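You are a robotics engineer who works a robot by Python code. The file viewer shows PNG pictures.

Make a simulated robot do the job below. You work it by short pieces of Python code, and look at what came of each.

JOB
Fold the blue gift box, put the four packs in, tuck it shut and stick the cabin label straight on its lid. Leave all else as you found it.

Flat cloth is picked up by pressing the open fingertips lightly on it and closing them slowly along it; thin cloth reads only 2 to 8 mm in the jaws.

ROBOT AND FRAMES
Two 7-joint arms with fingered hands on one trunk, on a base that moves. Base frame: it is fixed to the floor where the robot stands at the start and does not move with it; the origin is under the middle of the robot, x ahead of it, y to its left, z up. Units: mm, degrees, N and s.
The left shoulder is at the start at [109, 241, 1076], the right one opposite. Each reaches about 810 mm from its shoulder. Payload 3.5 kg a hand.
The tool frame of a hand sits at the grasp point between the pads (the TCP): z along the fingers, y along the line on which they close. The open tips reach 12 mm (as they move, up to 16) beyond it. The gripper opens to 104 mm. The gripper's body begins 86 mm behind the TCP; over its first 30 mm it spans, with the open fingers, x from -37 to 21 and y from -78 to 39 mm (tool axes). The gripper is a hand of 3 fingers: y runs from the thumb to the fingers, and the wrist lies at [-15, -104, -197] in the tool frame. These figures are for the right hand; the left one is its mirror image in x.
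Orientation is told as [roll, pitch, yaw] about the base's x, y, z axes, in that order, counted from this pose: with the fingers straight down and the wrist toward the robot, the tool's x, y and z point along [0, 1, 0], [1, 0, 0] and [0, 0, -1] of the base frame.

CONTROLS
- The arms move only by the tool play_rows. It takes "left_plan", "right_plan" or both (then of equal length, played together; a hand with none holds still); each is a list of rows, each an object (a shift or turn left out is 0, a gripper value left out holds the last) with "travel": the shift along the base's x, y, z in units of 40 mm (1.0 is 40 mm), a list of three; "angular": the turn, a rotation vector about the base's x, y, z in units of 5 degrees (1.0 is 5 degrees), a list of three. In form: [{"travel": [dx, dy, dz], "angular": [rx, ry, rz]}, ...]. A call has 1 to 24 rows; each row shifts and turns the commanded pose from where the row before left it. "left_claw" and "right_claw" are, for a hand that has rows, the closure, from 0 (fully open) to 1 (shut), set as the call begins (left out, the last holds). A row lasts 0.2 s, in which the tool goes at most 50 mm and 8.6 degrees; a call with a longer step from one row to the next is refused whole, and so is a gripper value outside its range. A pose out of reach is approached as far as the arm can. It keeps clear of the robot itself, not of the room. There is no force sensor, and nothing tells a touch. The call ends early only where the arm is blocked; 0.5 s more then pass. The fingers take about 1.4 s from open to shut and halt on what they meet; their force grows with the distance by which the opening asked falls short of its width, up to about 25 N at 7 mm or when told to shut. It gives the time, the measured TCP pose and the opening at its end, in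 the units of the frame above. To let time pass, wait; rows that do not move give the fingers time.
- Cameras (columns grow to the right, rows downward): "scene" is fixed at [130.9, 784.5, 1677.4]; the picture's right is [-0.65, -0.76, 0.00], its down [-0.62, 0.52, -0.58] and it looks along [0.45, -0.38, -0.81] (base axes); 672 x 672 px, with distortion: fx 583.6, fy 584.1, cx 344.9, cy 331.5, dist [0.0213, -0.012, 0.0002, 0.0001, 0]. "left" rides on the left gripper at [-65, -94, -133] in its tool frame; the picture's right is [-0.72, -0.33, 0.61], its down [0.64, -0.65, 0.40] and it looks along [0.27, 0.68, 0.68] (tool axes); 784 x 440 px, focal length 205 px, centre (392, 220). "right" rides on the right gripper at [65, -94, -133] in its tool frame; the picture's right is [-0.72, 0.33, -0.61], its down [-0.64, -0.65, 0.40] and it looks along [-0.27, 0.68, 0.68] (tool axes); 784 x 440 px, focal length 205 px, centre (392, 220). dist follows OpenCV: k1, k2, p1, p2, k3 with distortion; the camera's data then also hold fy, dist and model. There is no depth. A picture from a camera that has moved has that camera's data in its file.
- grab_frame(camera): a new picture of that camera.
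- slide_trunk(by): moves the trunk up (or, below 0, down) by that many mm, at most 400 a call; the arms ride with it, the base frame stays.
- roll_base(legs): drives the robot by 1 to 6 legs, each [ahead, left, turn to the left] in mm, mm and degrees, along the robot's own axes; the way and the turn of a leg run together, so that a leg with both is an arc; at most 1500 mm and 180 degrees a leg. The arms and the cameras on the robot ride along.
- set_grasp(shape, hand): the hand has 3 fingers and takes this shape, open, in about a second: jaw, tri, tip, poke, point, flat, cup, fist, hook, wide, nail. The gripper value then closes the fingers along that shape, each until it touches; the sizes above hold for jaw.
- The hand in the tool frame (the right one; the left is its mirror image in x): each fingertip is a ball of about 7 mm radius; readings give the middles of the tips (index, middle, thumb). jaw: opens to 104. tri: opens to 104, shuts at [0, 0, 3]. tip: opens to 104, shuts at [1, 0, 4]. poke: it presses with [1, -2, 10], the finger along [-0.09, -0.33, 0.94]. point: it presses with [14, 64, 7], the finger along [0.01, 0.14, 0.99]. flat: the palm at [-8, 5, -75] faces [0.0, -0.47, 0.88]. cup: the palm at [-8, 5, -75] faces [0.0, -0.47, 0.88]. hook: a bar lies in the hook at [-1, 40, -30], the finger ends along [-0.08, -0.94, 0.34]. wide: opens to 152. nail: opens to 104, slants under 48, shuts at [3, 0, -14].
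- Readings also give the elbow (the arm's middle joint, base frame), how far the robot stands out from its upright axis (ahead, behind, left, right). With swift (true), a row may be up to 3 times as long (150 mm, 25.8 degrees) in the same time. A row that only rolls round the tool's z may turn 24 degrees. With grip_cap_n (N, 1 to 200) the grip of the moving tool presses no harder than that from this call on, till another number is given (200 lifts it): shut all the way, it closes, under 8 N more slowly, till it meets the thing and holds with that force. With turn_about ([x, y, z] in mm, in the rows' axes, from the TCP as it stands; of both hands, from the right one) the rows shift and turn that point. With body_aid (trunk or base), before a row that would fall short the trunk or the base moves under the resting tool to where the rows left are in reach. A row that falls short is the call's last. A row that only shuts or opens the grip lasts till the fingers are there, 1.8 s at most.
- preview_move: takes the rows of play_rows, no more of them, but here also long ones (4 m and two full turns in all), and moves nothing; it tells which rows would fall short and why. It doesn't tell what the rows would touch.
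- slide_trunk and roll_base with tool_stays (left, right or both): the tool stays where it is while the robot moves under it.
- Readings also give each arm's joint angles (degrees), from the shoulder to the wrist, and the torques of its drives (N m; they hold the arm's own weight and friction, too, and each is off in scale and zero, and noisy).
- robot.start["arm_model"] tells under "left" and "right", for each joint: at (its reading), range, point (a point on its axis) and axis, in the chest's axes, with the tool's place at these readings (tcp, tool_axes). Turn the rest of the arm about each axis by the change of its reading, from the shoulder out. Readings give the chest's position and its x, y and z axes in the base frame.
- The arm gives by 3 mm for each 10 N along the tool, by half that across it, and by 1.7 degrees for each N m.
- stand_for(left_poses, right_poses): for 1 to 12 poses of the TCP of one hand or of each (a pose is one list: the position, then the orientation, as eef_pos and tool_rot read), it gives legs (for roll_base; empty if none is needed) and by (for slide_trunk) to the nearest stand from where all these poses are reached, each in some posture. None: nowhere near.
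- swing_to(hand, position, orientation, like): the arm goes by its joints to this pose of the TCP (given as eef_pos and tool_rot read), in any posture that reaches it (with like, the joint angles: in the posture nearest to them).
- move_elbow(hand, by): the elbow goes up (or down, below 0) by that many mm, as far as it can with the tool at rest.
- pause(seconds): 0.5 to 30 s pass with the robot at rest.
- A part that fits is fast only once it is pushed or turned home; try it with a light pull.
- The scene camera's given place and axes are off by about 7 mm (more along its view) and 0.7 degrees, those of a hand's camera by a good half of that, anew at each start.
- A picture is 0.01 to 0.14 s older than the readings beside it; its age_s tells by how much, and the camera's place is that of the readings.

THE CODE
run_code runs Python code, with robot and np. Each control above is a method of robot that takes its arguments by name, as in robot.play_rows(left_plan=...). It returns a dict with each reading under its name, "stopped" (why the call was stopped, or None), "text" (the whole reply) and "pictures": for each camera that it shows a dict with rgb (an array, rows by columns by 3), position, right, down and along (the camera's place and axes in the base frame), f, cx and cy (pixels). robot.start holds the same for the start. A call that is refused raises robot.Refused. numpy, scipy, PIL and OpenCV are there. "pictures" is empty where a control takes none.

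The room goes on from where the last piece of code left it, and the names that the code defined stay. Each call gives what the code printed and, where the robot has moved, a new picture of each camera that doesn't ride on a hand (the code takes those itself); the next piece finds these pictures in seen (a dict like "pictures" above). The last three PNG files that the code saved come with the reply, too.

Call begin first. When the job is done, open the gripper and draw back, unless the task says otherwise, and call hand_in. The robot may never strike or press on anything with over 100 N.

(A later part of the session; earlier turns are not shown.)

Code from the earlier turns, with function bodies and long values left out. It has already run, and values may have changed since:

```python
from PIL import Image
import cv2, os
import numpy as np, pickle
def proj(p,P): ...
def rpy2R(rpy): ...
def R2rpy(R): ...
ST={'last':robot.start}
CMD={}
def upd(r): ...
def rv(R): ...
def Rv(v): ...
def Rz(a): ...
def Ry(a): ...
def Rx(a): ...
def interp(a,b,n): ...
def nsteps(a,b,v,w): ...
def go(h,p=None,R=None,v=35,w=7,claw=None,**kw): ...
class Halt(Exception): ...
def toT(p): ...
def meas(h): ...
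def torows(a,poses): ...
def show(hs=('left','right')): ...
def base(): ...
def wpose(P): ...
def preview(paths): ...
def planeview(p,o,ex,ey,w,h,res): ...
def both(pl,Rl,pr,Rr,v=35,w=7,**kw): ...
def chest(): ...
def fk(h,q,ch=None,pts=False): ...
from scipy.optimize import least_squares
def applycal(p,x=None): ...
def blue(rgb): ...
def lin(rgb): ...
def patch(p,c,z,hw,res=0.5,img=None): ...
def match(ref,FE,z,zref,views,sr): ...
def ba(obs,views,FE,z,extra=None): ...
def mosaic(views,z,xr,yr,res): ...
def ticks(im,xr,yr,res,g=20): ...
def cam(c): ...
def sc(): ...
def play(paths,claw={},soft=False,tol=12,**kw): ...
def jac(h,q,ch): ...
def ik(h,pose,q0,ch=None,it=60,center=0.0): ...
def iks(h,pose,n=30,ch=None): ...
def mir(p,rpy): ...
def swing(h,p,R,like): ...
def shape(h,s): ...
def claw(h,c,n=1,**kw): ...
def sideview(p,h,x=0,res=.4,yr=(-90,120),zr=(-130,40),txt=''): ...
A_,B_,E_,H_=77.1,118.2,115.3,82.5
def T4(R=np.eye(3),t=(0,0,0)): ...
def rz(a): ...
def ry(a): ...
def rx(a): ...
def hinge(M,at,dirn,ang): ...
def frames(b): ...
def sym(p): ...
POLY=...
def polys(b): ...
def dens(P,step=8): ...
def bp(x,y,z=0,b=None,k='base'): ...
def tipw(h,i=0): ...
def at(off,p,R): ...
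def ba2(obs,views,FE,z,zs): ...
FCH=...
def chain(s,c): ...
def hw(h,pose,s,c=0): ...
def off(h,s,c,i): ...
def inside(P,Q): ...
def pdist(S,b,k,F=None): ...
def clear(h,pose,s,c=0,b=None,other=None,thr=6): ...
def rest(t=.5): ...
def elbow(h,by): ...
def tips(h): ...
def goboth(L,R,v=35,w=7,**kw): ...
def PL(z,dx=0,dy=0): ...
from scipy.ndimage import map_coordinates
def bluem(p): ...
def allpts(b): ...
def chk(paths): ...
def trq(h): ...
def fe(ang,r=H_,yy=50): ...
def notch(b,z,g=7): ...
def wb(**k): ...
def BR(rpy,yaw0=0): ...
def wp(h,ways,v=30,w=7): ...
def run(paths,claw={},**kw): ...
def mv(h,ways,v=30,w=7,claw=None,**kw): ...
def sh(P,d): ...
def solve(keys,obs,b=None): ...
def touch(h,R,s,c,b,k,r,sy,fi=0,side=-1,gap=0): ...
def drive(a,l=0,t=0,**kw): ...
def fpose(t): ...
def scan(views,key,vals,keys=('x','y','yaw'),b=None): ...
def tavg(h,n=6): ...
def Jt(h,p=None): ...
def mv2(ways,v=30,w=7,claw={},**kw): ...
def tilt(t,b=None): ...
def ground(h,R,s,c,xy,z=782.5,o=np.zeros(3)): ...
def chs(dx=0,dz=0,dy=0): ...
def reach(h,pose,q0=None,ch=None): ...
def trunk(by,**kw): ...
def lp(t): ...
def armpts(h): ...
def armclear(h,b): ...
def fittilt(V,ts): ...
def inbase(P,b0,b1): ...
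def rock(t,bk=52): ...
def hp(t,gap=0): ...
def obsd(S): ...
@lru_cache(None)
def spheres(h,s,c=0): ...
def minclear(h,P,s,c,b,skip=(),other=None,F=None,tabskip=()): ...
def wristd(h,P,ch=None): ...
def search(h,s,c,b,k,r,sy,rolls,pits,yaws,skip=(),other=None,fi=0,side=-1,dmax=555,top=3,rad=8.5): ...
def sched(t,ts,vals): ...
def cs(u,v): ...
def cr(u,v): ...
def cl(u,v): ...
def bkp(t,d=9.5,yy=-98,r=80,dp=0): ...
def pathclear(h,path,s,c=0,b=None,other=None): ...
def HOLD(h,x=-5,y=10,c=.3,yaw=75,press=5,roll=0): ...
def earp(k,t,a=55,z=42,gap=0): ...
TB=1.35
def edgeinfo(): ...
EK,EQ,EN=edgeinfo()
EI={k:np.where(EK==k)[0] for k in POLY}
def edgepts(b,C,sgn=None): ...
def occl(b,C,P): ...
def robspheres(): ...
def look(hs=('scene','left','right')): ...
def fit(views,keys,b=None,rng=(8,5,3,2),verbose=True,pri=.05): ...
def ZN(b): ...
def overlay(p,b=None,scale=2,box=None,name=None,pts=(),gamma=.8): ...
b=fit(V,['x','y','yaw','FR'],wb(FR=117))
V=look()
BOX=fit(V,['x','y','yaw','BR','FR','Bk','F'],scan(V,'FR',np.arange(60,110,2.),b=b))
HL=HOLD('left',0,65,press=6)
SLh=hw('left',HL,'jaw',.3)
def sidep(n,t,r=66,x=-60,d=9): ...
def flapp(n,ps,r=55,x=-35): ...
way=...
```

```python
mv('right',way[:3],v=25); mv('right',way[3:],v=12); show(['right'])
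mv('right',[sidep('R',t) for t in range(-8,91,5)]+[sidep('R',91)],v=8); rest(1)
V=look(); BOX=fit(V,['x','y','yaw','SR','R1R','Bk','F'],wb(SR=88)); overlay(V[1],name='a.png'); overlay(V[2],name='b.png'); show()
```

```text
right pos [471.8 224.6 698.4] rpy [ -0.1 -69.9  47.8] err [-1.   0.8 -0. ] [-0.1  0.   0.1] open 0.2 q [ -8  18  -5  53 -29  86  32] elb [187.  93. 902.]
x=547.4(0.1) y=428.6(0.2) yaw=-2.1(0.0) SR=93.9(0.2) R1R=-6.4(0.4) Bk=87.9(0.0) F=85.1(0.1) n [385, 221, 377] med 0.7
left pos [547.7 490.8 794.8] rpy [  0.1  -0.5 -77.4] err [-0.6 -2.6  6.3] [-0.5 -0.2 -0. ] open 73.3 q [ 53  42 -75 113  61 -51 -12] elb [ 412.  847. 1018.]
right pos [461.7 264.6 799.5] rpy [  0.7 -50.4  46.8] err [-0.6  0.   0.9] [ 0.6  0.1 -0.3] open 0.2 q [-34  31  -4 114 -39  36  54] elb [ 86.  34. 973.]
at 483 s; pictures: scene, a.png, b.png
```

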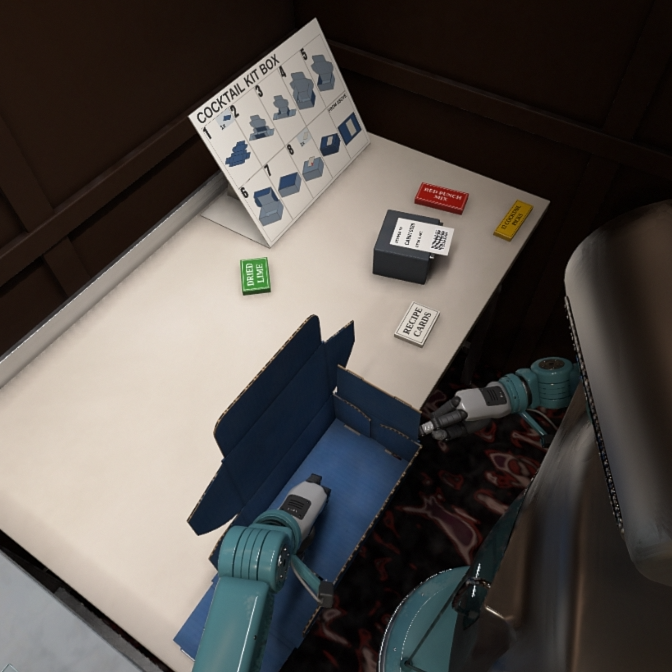

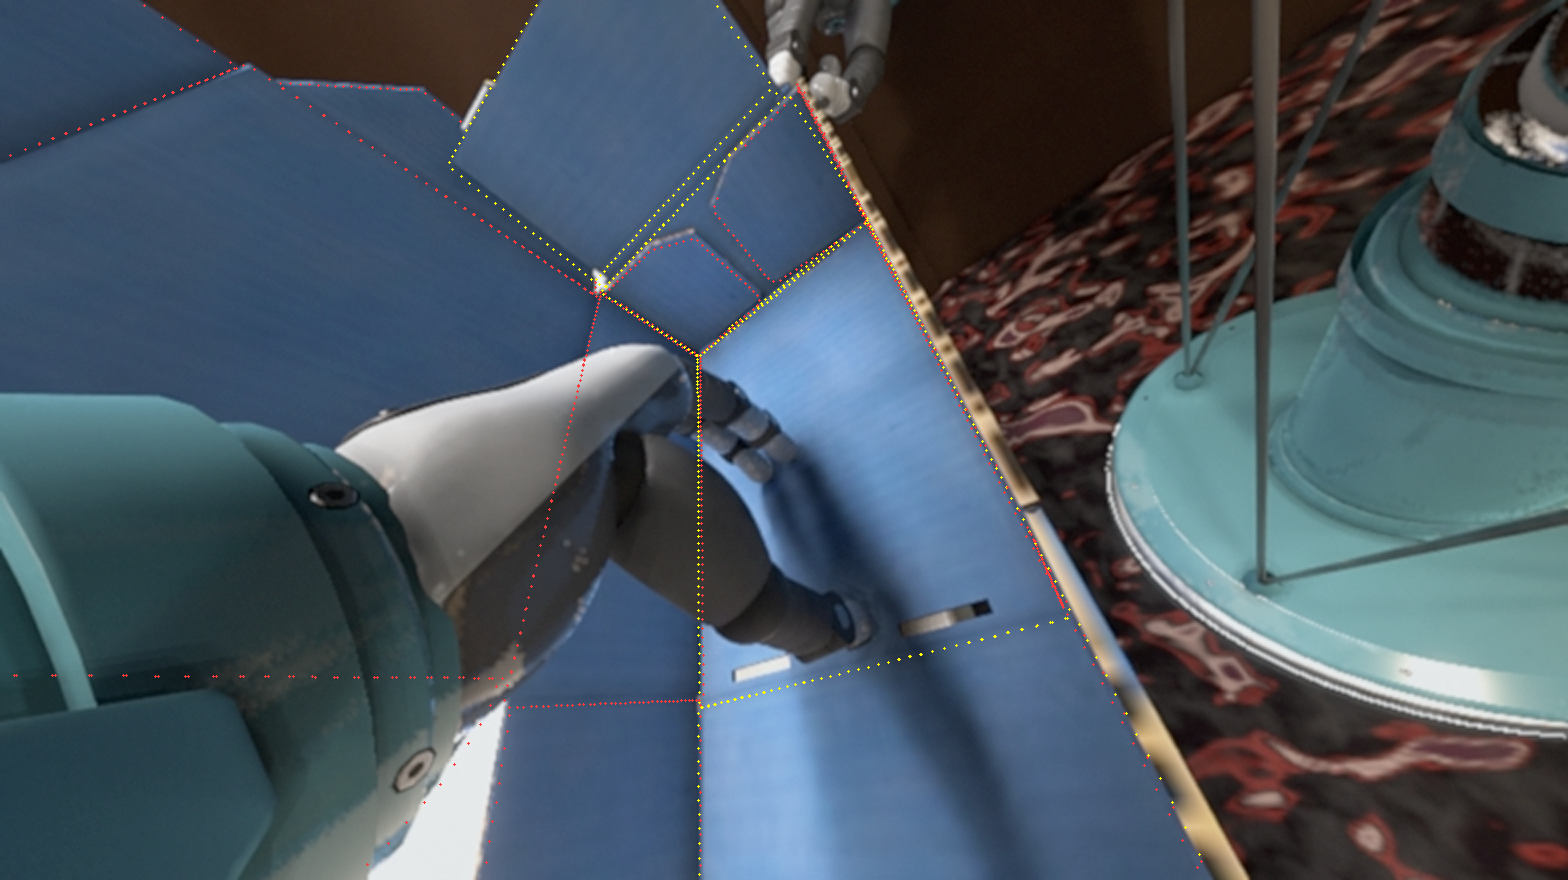

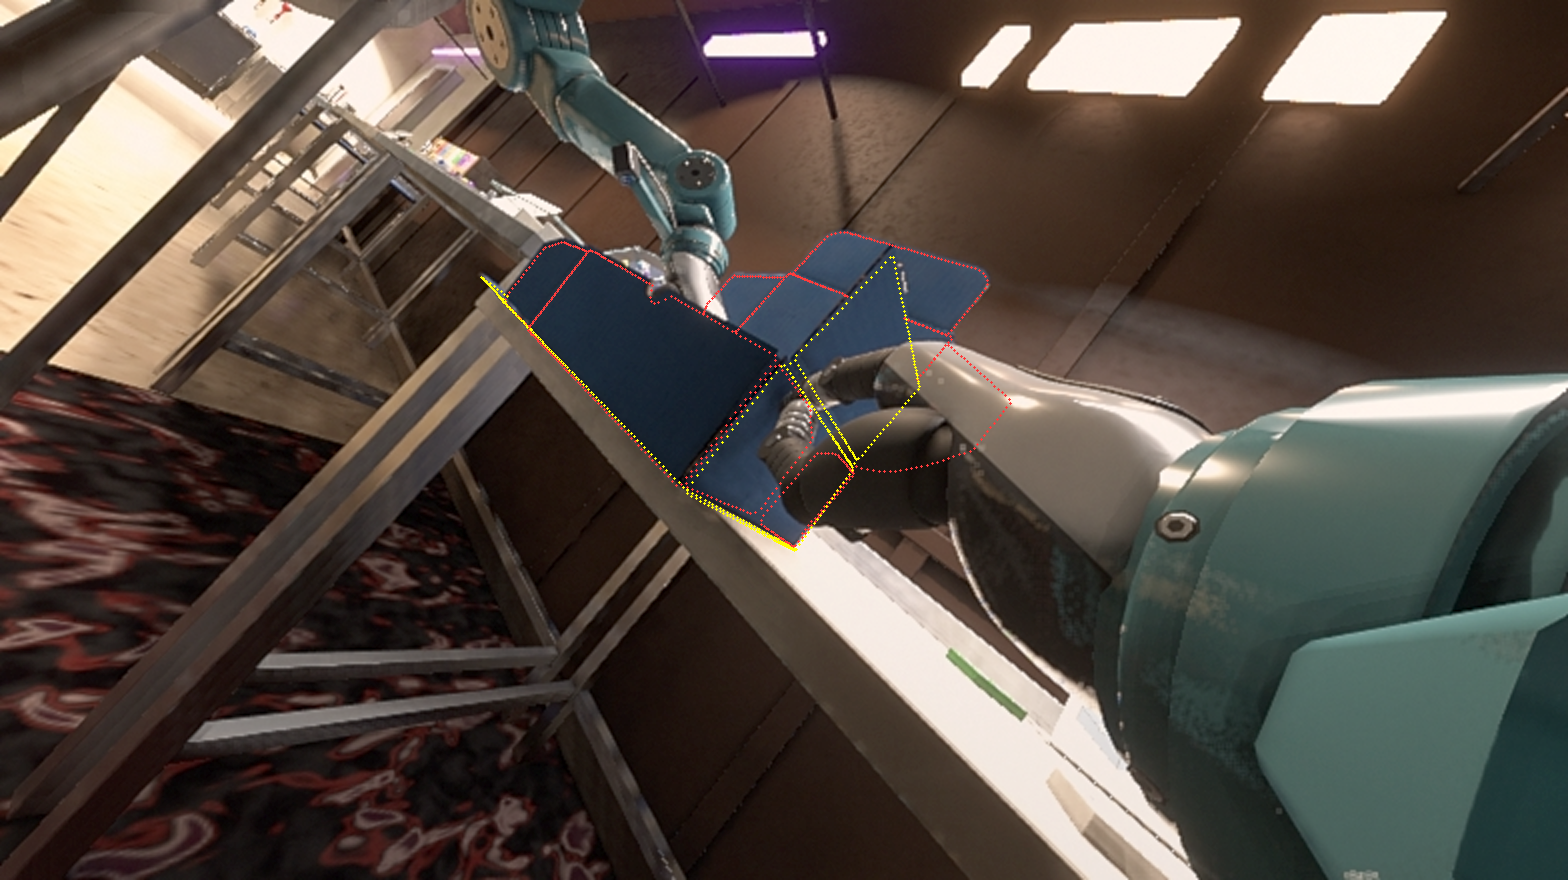

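```python
BOX.update(SR=90,R1R=0)
def flapp(n,ps,r=55,x=-12):
    h='right' if n=='R' else 'left'; sg=1 if n=='R' else -1
    return touch(h,BR([0,np.interp(ps,[0,90],[-50,-25]),82*sg]),'point',0,wb(**{'S'+n:90,'R1'+n:ps/2,'R2'+n:ps/2}),'R2'+n,r,x*sg)
for ps in (0,30,60,95):
    P=flapp('R',ps); print(ps,P[0],clear('right',P,'point',0,wb(SR=90,R1R=ps/2,R2R=ps/2),SLh,thr=8),reach('right',P))
mid=at(off('right','point',0,0),bp(75,-35,-10,k='SR'),BR([0,-50,68]))
mv('right',[mid,sh(flapp('R',0),[0,-2,0])],v=12)
mv('right',[flapp('R',p) for p in range(5,96,5)],v=8); rest(1)
V=look(); b=fit(V,['x','y','yaw','SR','R1R','R2R','Bk','F'],wb(R1R=46,R2R=46)); overlay(V[1],b,name='a.png'); overlay(V[2],b,name='b.png'); show()
```

```text
0 [537.  258.6 877.4] R2R:indextip/0.5 q[ 15  61 -37 103 -25  51  69] e0 m41
30 [537.  282.5 880.7] R2R:indextip/0.5 q[ 24  64 -46 111 -34  39  80] e0 m33
60 [536.9 301.9 870.5] R2R:indextip/0.5 q[ 39  65 -62 116 -47  30  95] e0 m28
95 [536.6 311.3 846.3] SR:middle1/4.9 R1R:middle1/2.3 R2R:indextip/0.5 q[ 51  63 -76 117 -64  25 113] e0 m27
x=547.4(0.1) y=430.0(0.2) yaw=-2.1(0.0) SR=88.5(0.3) R1R=65.7(1.7) R2R=27.2(1.7) Bk=87.9(0.0) F=84.8(0.1) n [278, 227, 252] med 0.68
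left pos [547.8 491.  794.9] rpy [  0.1  -0.5 -77.2] err [-0.5 -2.3  6.4] [-0.5 -0.2  0.2] open 75.0 q [ 53  42 -75 113  61 -51 -12] elb [ 412.  847. 1017.]
right pos [534.7 311.7 847.7] rpy [  0.1 -24.9  79.6] err [-2.   0.4  1.4] [-0.1  0.1 -0.3] open 0.2 q [ 27  57 -46 117 -80  39 122] elb [ 316.  -56. 1017.]
at 491 s; pictures: scene, a.png, b.png
```

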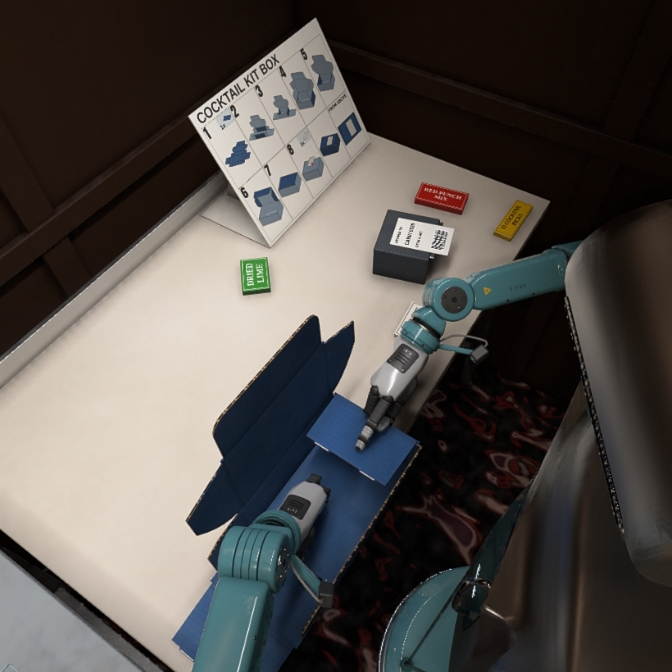

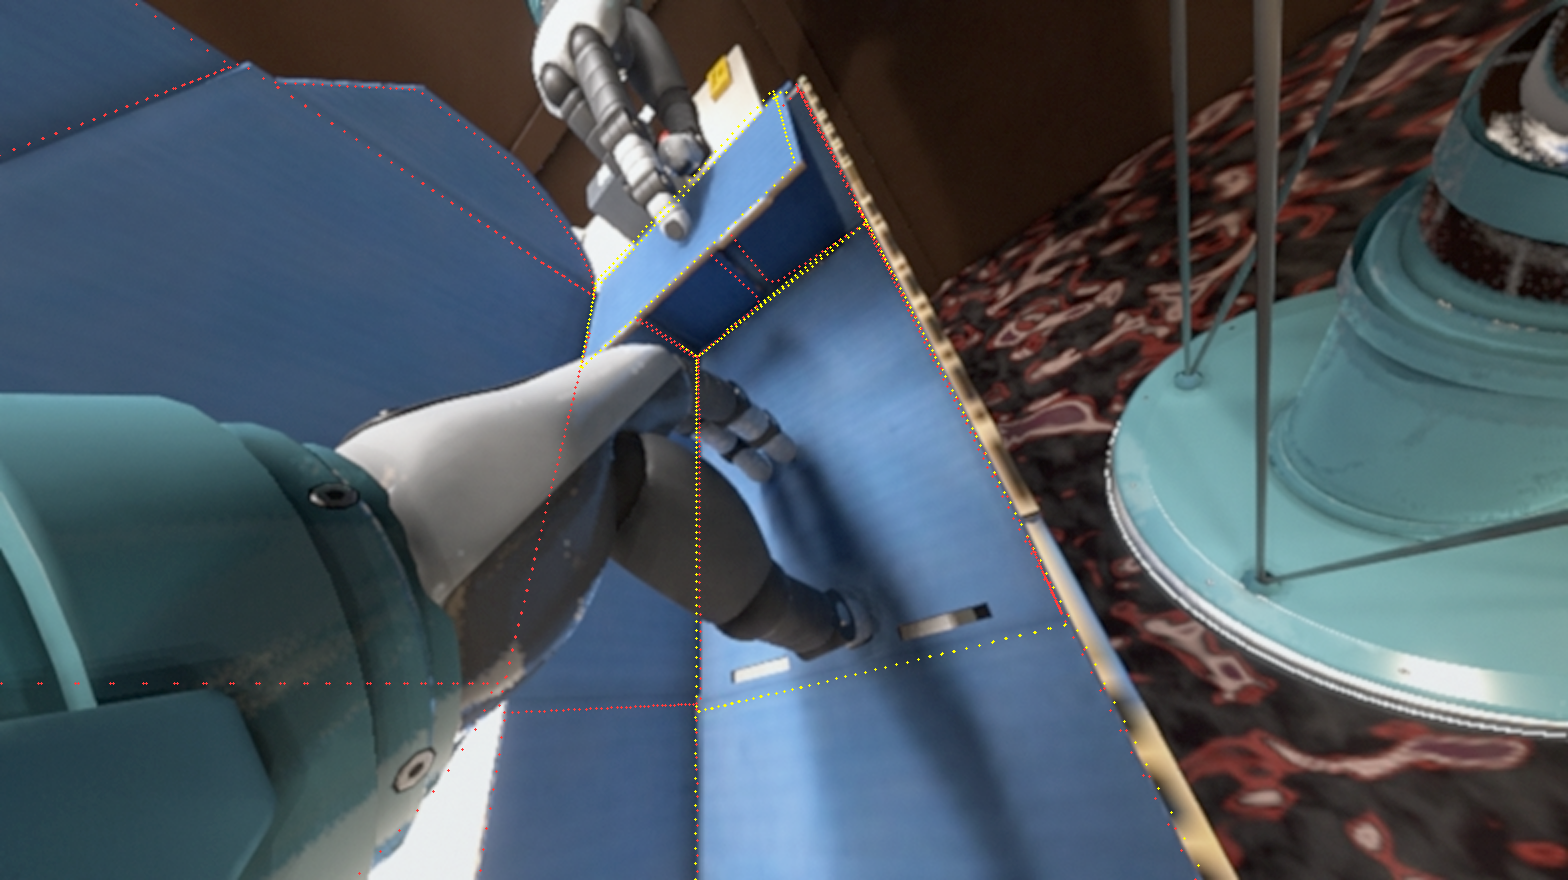

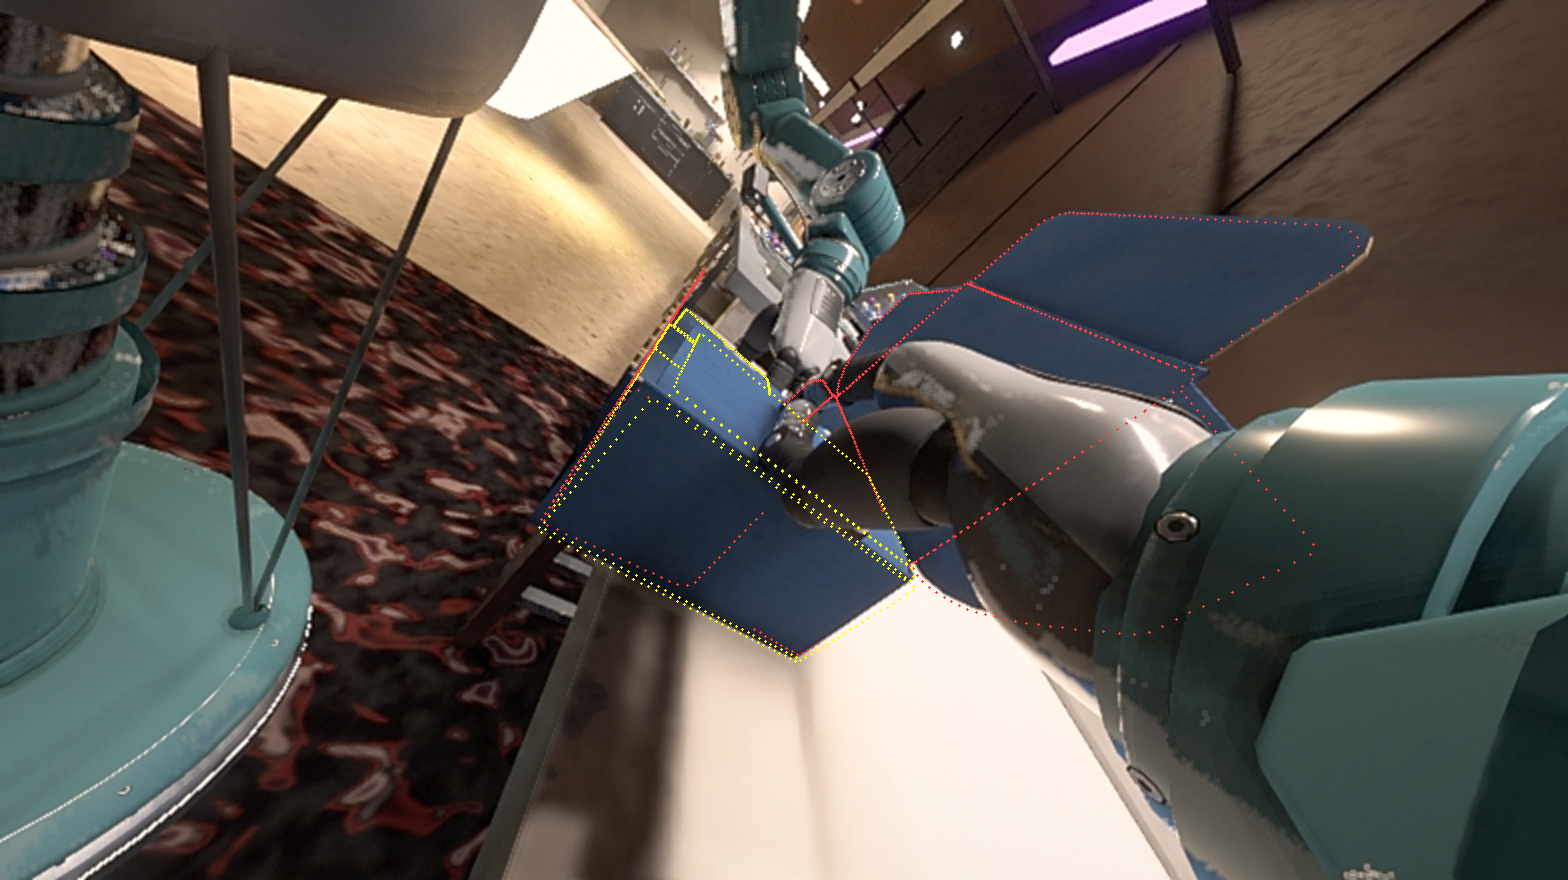

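```python
BOX.update({k:b[k] for k in ('x','y','yaw')})
mv('right',[flapp('R',102)],v=5); rest(25)
mv('right',[sh(CMD['right'],[0,-12,30]),sh(CMD['right'],[0,-40,65]),sh(CMD['right'],[0,-130,75])],v=12); rest(1)
V=look()
best=None
for s0 in (60,66,72,78,84):
    b=scan(V,'R1R',np.arange(0,70,5.),b=wb(SR=s0,R2R=25)); print(s0,b['R1R'],end=' ; '); b=fit(V,['SR','R1R','R2R'],b)
overlay(V[1],b,name='a.png'); overlay(V[2],b,name='b.png')
```

```text
60 50.0 ; SR=70.5(0.5) R1R=20.0(6.8) R2R=47.5(6.5) n [354, 128, 237] med 0.63
66 45.0 ; SR=70.8(0.5) R1R=16.3(7.3) R2R=51.0(6.9) n [354, 127, 237] med 0.63
72 40.0 ; SR=70.9(0.6) R1R=14.5(7.6) R2R=52.7(7.2) n [354, 126, 237] med 0.63
78 40.0 ; SR=70.8(0.6) R1R=15.8(7.4) R2R=51.4(7.0) n [354, 125, 237] med 0.63
84 35.0 ; SR=86.6(0.4) R1R=36.5(11.1) R2R=17.8(11.4) n [236, 122, 245] med 0.87
at 521 s; pictures: scene, a.png, b.png
```

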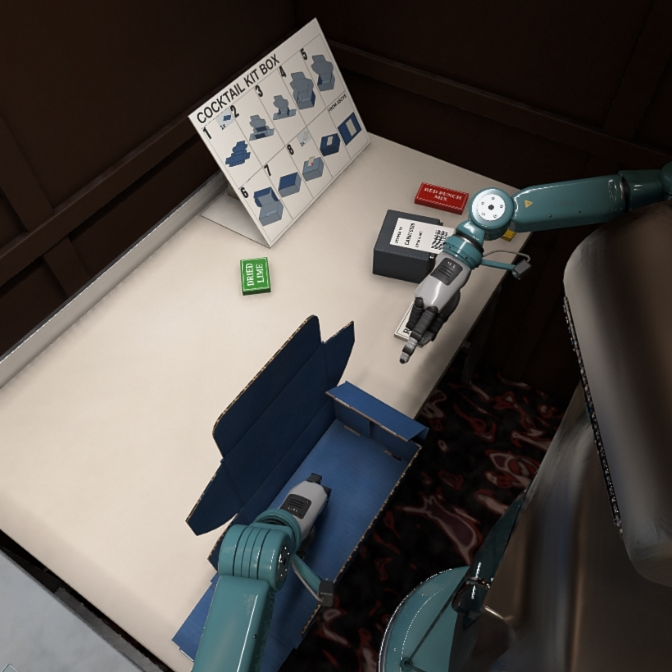

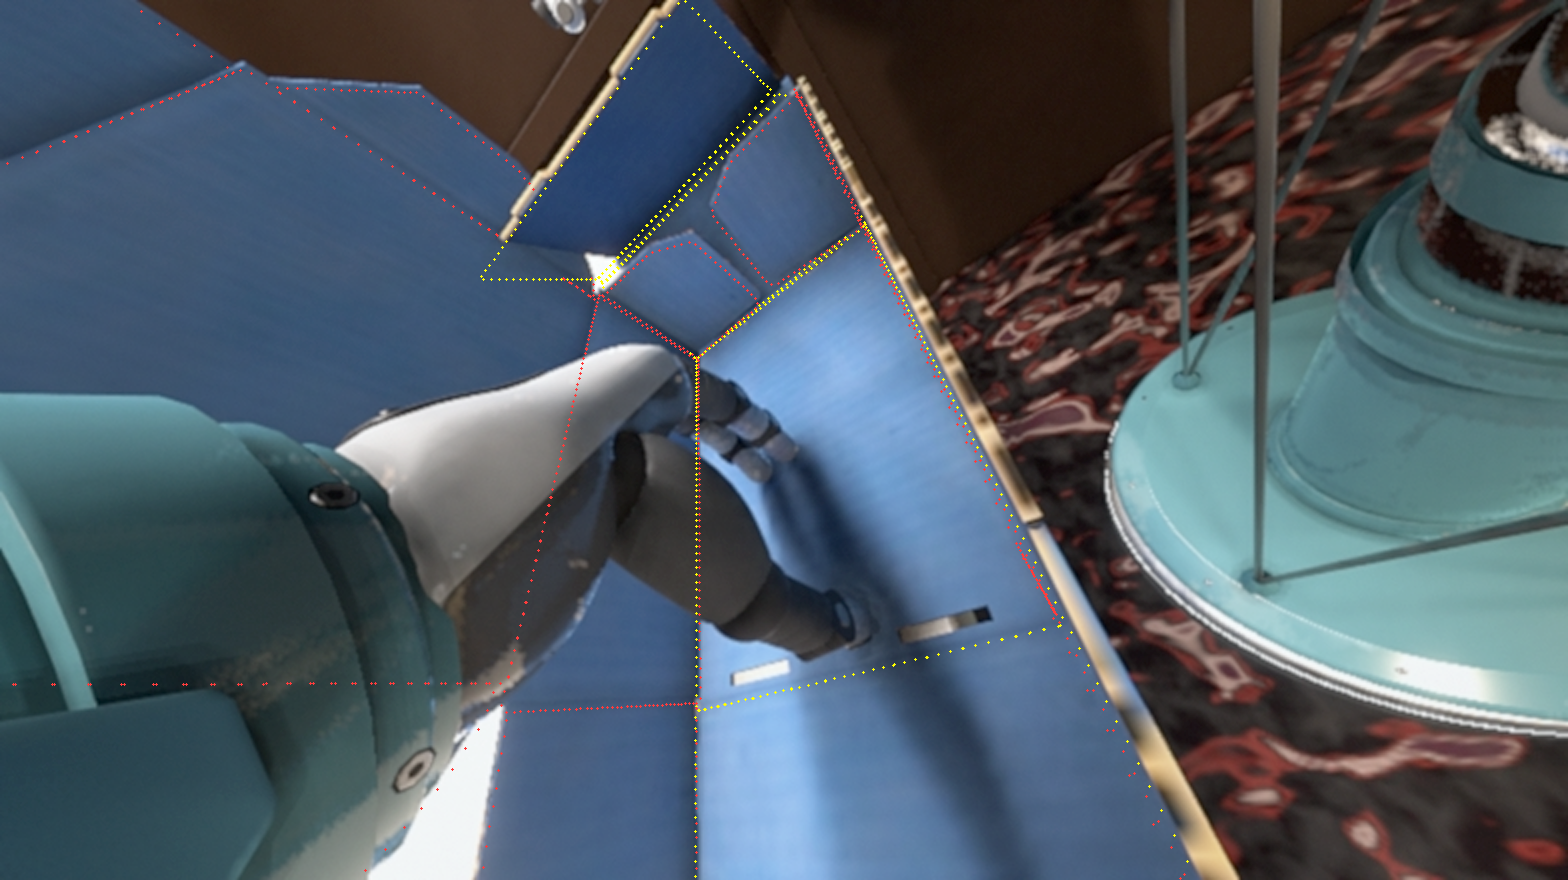

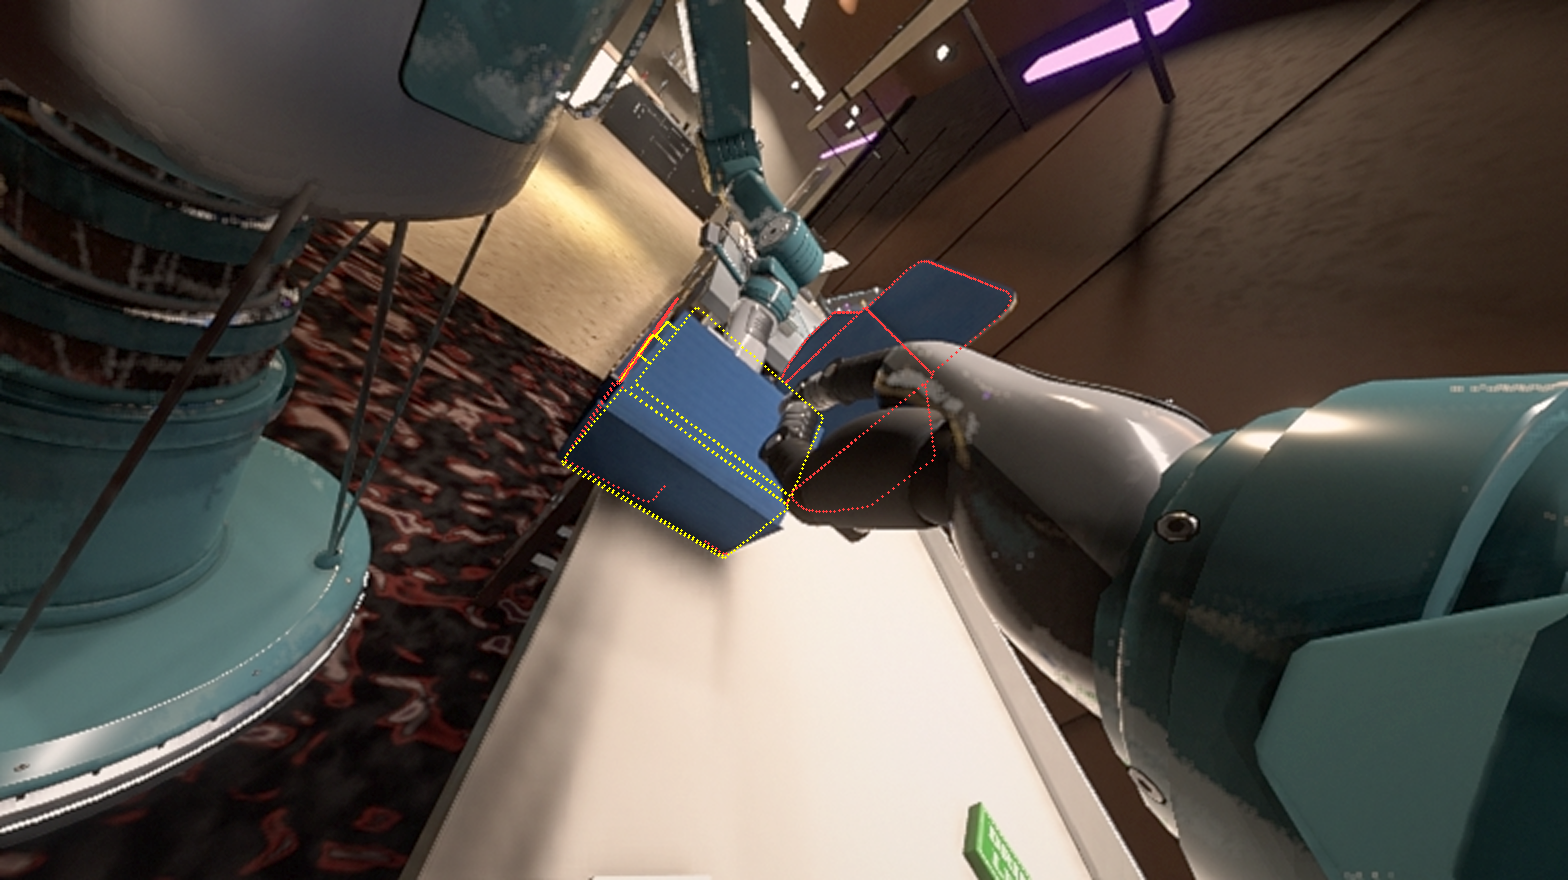

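```python
BOX.update(SR=70.8,R1R=33,R2R=34.5)
def rollp(n,ps,sq=0,x=0):
    h='right' if n=='R' else 'left'; sg=1 if n=='R' else -1
    a=np.radians(ps); piv=np.array([6.5*np.sin(a/2),83.5+6.5*np.cos(a/2)]); rho=np.interp(ps,[60,150,180],[55,55,53])
    f=piv+rho*np.array([np.sin(a),np.cos(a)])+(8.6-sq/2)*np.array([-np.cos(a),np.sin(a)])
    t=np.array([-10.2+sq/2,np.interp(ps,[60,90,120,150,180],[63,53,50,42,32])])
    d=f-t; sep=np.linalg.norm(d); c=float(np.clip((117.4-sep)/101.5,0,1)); pit=-np.degrees(np.arctan2(d[1],d[0]))
    m=(f+t)/2; R=BR([0,pit,90*sg])
    return at(np.array([0,0,3.]),bp(x,-sg*(B_-m[0]),m[1]),R),round(c,3)
for ps in (62,75,90,105,120,135,150,165,180):
    P,c=rollp('R',ps); print(ps,P[0],R2rpy(P[1]),c,clear('right',P,'jaw',c,wb(SR=90,R1R=ps/2,R2R=ps/2),SLh,thr=6),reach('right',P))
P0,c0=rollp('R',62)
way=[sh(P0,[0,-70,60]),sh(P0,[0,-38,38])]
print(pathclear('right',wp('right',way,v=10),'jaw',c0)); print(chk({'right':wp('right',way+[rollp('R',p)[0] for p in range(62,181,10)])}))
```

```text
62 [543.7 328.6 874.9] [  0.  -46.   87.9] 0.333 SR:thumbtip/1.5 R2R:middletip/-0.3 q[ 31  54 -51 103 -37  47  80] e0 m41
75 [543.8 332.3 867.3] [ -0.  -39.3  87.9] 0.329 SR:thumbtip/1.4 R2R:middletip/-0.3 q[ 36  55 -57 106 -44  42  88] e0 m38
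90 [543.9 335.  857.8] [  0.  -32.   87.9] 0.345 SR:thumbtip/1.4 R2R:middletip/-0.2 q[ 43  56 -64 109 -54  38  99] e0 m35
105 [543.9 335.9 849.7] [  0.  -23.   87.9] 0.4 SR:thumbtip/1.3 R2R:middletip/-0.2 q[ 51  55 -71 112 -70  37 117] e0 m32
120 [543.9 334.8 841.7] [  0.  -13.8  87.9] 0.469 SR:thumbtip/1.3 R2R:middletip/-0.2 q[ 47  51 -63 114 -90  47 135] e0 m30
135 [543.8 331.9 833. ] [-0.  -6.7 87.9] 0.55 FR:thumbtip/5.5 SR:thumbtip/0.7 R2R:middletip/-0.5 q[  42   46  -55  115 -101   59  142] e0 m29
150 [543.6 327.4 825.3] [ 0.   0.2 87.9] 0.65 FR:thumbtip/4.7 BR:thumbtip/5.1 SR:thumbtip/-0.2 R2R:middletip/-1.0 q[  41   42  -53  115 -109   68  147] e0 m25
165 [543.4 321.4 819.1] [ 0.   3.8 87.9] 0.772 FR:thumbtip/3.8 BR:thumbtip/3.9 SR:thumbtip/-1.4 R2R:middletip/-1.8 q[  41   40  -53  115 -112   72  148] e0 m24
180 [543.1 314.5 814.6] [ 0.   3.4 87.9] 0.907 FR:indextip/2.6 BR:middletip/0.2 SR:thumbtip/-2.5 R2R:middletip/-2.7 q[  41   42  -53  115 -111   70  147] e0 m25
(18.3, 'R1R:thumbtip', 11)
ok
at 521 s; pictures: scene
```

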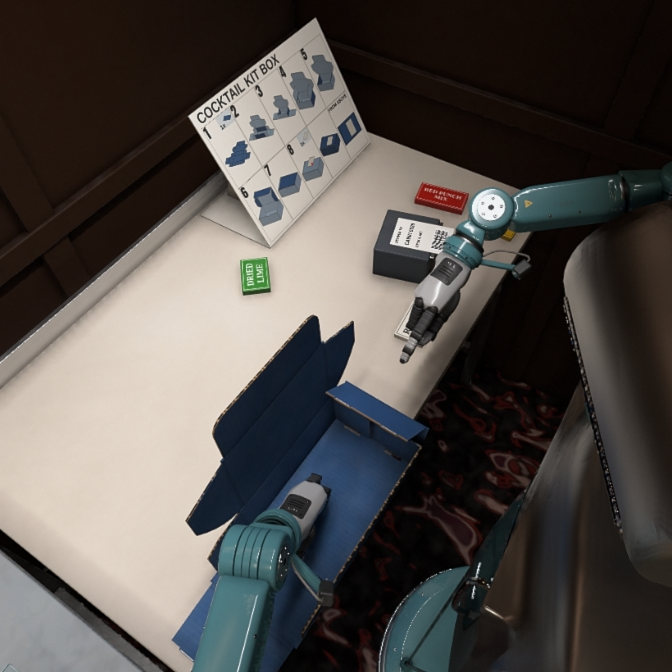

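```python
def inb(p): M=frames(BOX)['base']; return (p-M[:3,3])@M[:3,:3]
def tipb(h): return [inb(tipw(h,i)) for i in range(3)]
shape('right','jaw')
mv('right',way,v=20,claw=c0); rest(); print(tips('right'))
mv('right',[P0],v=7); rest(); print(tipb('right'))
mv('right',[rollp('R',p)[0] for p in (68,75,82,90)],v=5); 
for ps in (98,105,112,120,127,135):
    P,c=rollp('R',ps); mv('right',[P],v=4,claw=c); print(ps,c,tipb('right'))
rest(); V=look(); b=fit(V,['x','y','yaw','SR','R2R','Bk','F'],wb(SR=90,R1R=67,R2R=67)); overlay(V[1],b,name='a.png'); overlay(V[2],b,name='b.png'); show()
```

```text
[[  5.4  42.5   4.4]
 [-11.3  42.    4.6]
 [  0.8 -42.3   3.2]]
[array([ -6.2, -68.3, 120.7]), array([ 10.8, -69.4, 120.6]), array([   0.9, -128. ,   61.7])]
98 0.372 [array([ -4.8, -57.1,  89.1]), array([ 10.5, -55.6,  88.3]), array([   0.8, -128.9,   52.4])]
105 0.4 [array([ -6.3, -59.7,  77.9]), array([ 10.6, -58.7,  79.9]), array([  -0.1, -126.5,   51.2])]
112 0.43 [array([ -6.2, -57.5,  72.7]), array([ 10.6, -56.4,  74.6]), array([   0.4, -126.8,   50.1])]
120 0.469 [array([ -5.8, -64.9,  64.7]), array([ 11.7, -63.8,  65.6]), array([   0.5, -128.7,   49.7])]
127 0.504 [array([ -5.6, -63.5,  59.7]), array([ 11.8, -61.7,  61.1]), array([   1.3, -128.7,   48.7])]
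135 0.55 [array([ -6.2, -68.2,  52.8]), array([ 10.1, -66.9,  54.2]), array([  -0.9, -127.2,   46.6])]
x=548.7(0.1) y=429.7(0.1) yaw=-2.2(0.0) SR=88.5(0.3) R2R=97.0(19.6) Bk=88.0(0.0) F=83.9(0.1) n [260, 180, 202] med 0.68
left pos [547.6 491.6 793.7] rpy [  0.2  -0.6 -77.4] err [-0.8 -1.7  5.2] [-0.5 -0.3 -0. ] open 74.0 q [ 53  42 -75 113  61 -51 -12] elb [ 417.  848. 1019.]
right pos [542.9 331.4 833.8] rpy [ 0.2 -6.9 87.6] err [-0.8 -0.5  0.8] [ 0.2  0.2 -0.2] open 43.1 q [ 47  48 -61 115 -99  55 143] elb [ 387.  -20. 1019.]
at 534 s; pictures: scene, a.png, b.png
```

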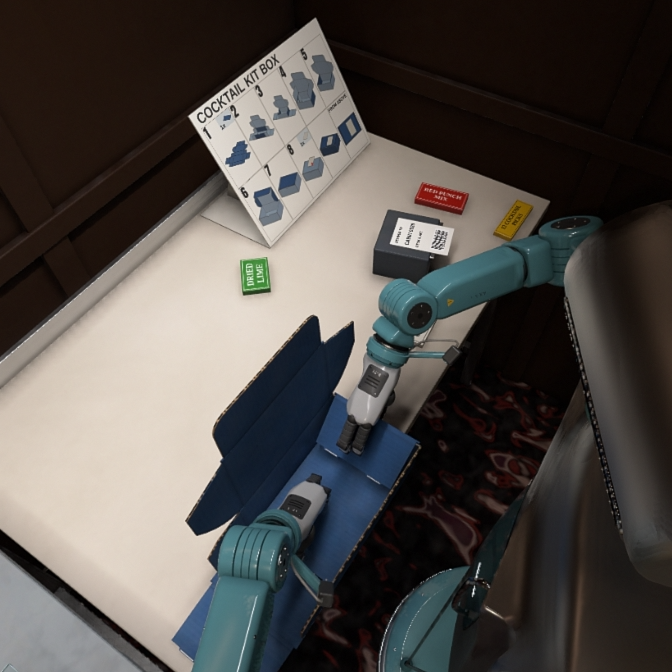

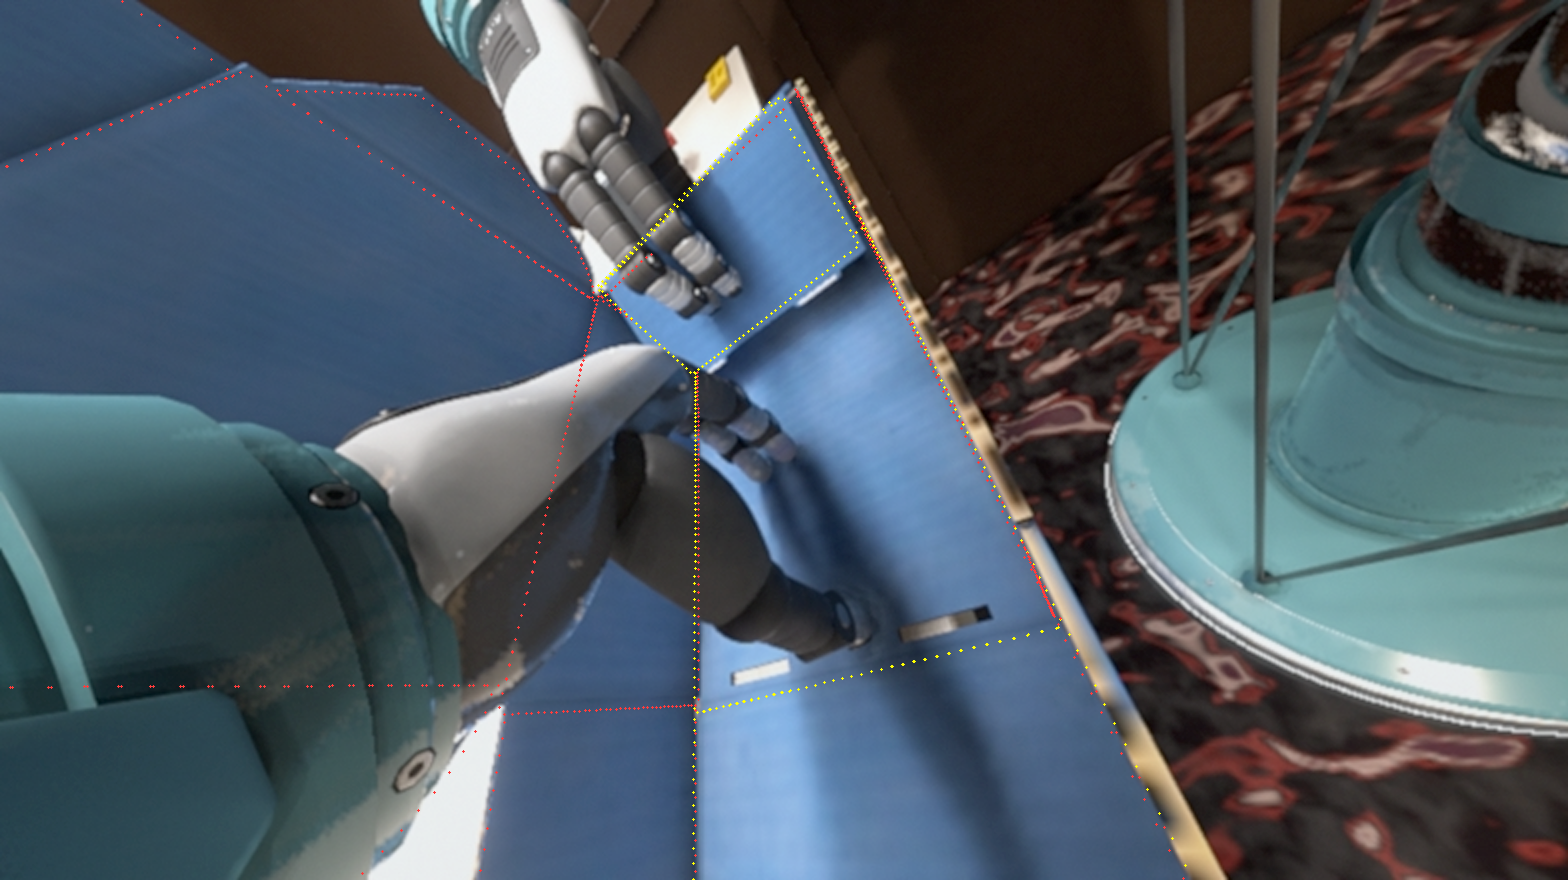

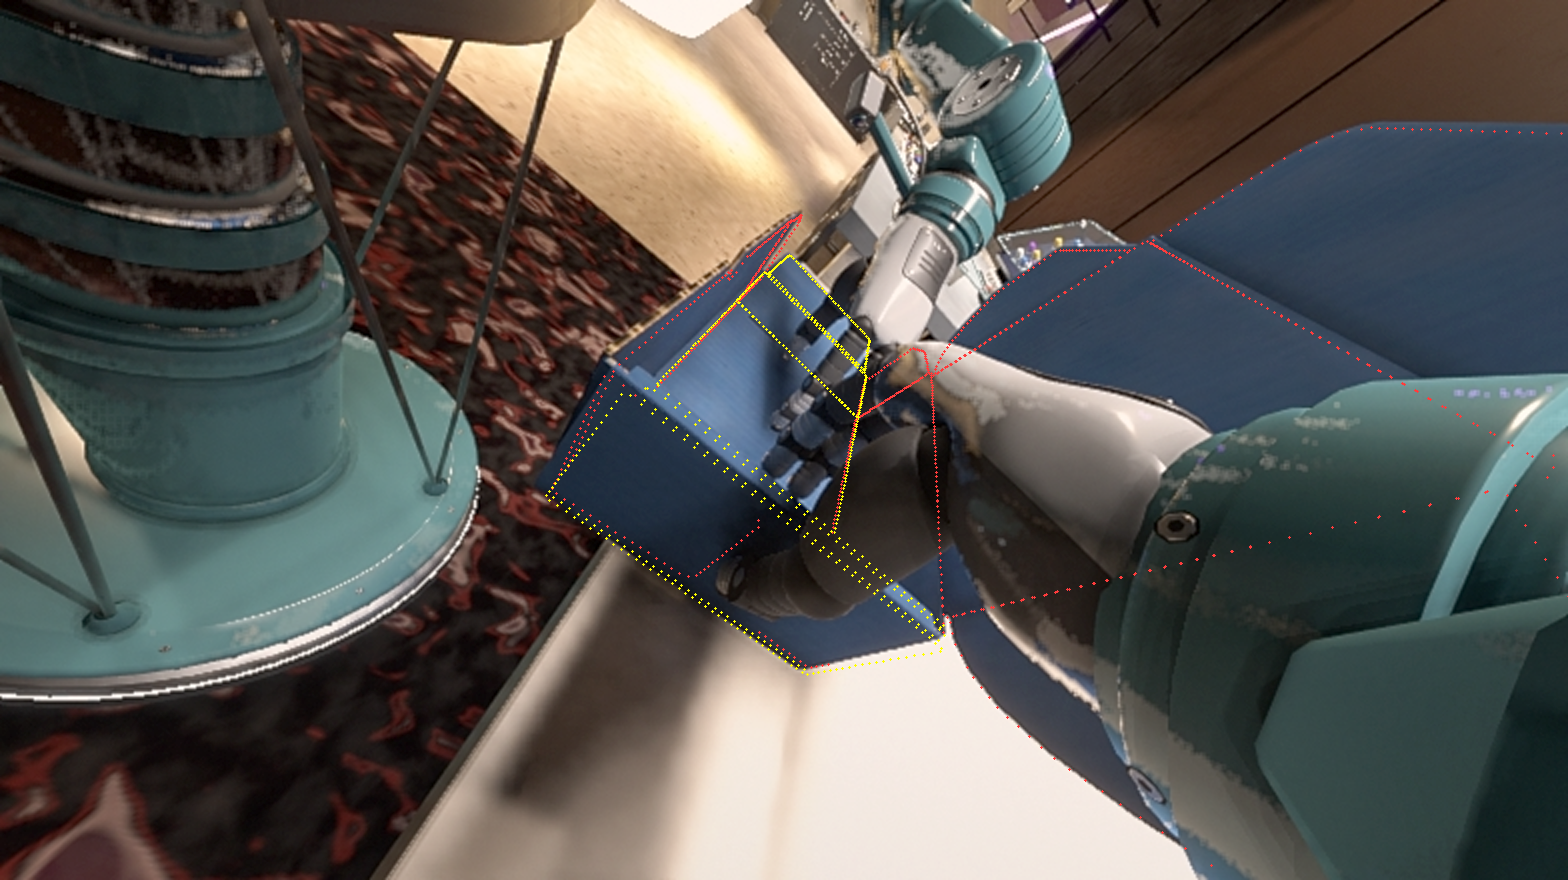

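```python
for ps in (143,150,157,164,170,175,180):
    P,c=rollp('R',ps); mv('right',[P],v=3,claw=c); rest(); print(ps,c,ST['last']['right_opening'],tipb('right'),meas('right')[0]-P[0])
V=look(); b=wb(SR=90,R1R=90,R2R=90); overlay(V[1],b,name='a.png'); overlay(V[1],{},name='b.png',box=(270,20,470,220),scale=6); overlay(V[2],{},name='c.png')
```

```text
143 0.601 41.6 [array([ -6.3, -72.6,  46.1]), array([ 11.4, -72. ,  47.3]), array([  -0.4, -127.7,   43.8])] [0.3 0.5 0.1]
150 0.65 32.3 [array([ -5.5, -80.1,  40. ]), array([ 10.2, -79.3,  40.5]), array([   0.4, -127.6,   41.7])] [-0.8 -0.5 -0.5]
157 0.705 28.5 [array([ -5.9, -83.8,  35.4]), array([ 11. , -83.3,  36.8]), array([  -0.3, -128.1,   39.1])] [-0.3 -0.6 -0.9]
164 0.764 25.8 [array([ -6. , -89.8,  34.3]), array([ 11. , -88.8,  35.5]), array([  -0.7, -127.1,   38.2])] [-0.3  0.2  0.4]
170 0.816 22.1 [array([ -6.3, -93.2,  34.6]), array([ 11.2, -92. ,  34.9]), array([   0.3, -126.8,   38.7])] [-0.1  1.2  2.4]
175 0.861 20.7 [array([ -6.2, -93. ,  35.1]), array([ 10.8, -92.1,  35. ]), array([  -0.1, -126.3,   38.6])] [-0.3  3.3  3.9]
180 0.907 20.7 [array([ -6.8, -92.3,  35.9]), array([ 10.2, -91.3,  35.9]), array([  -0.9, -124.5,   38.4])] [-0.7  6.3  5.7]
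at 544 s; pictures: scene, a.png, b.png, c.png
```

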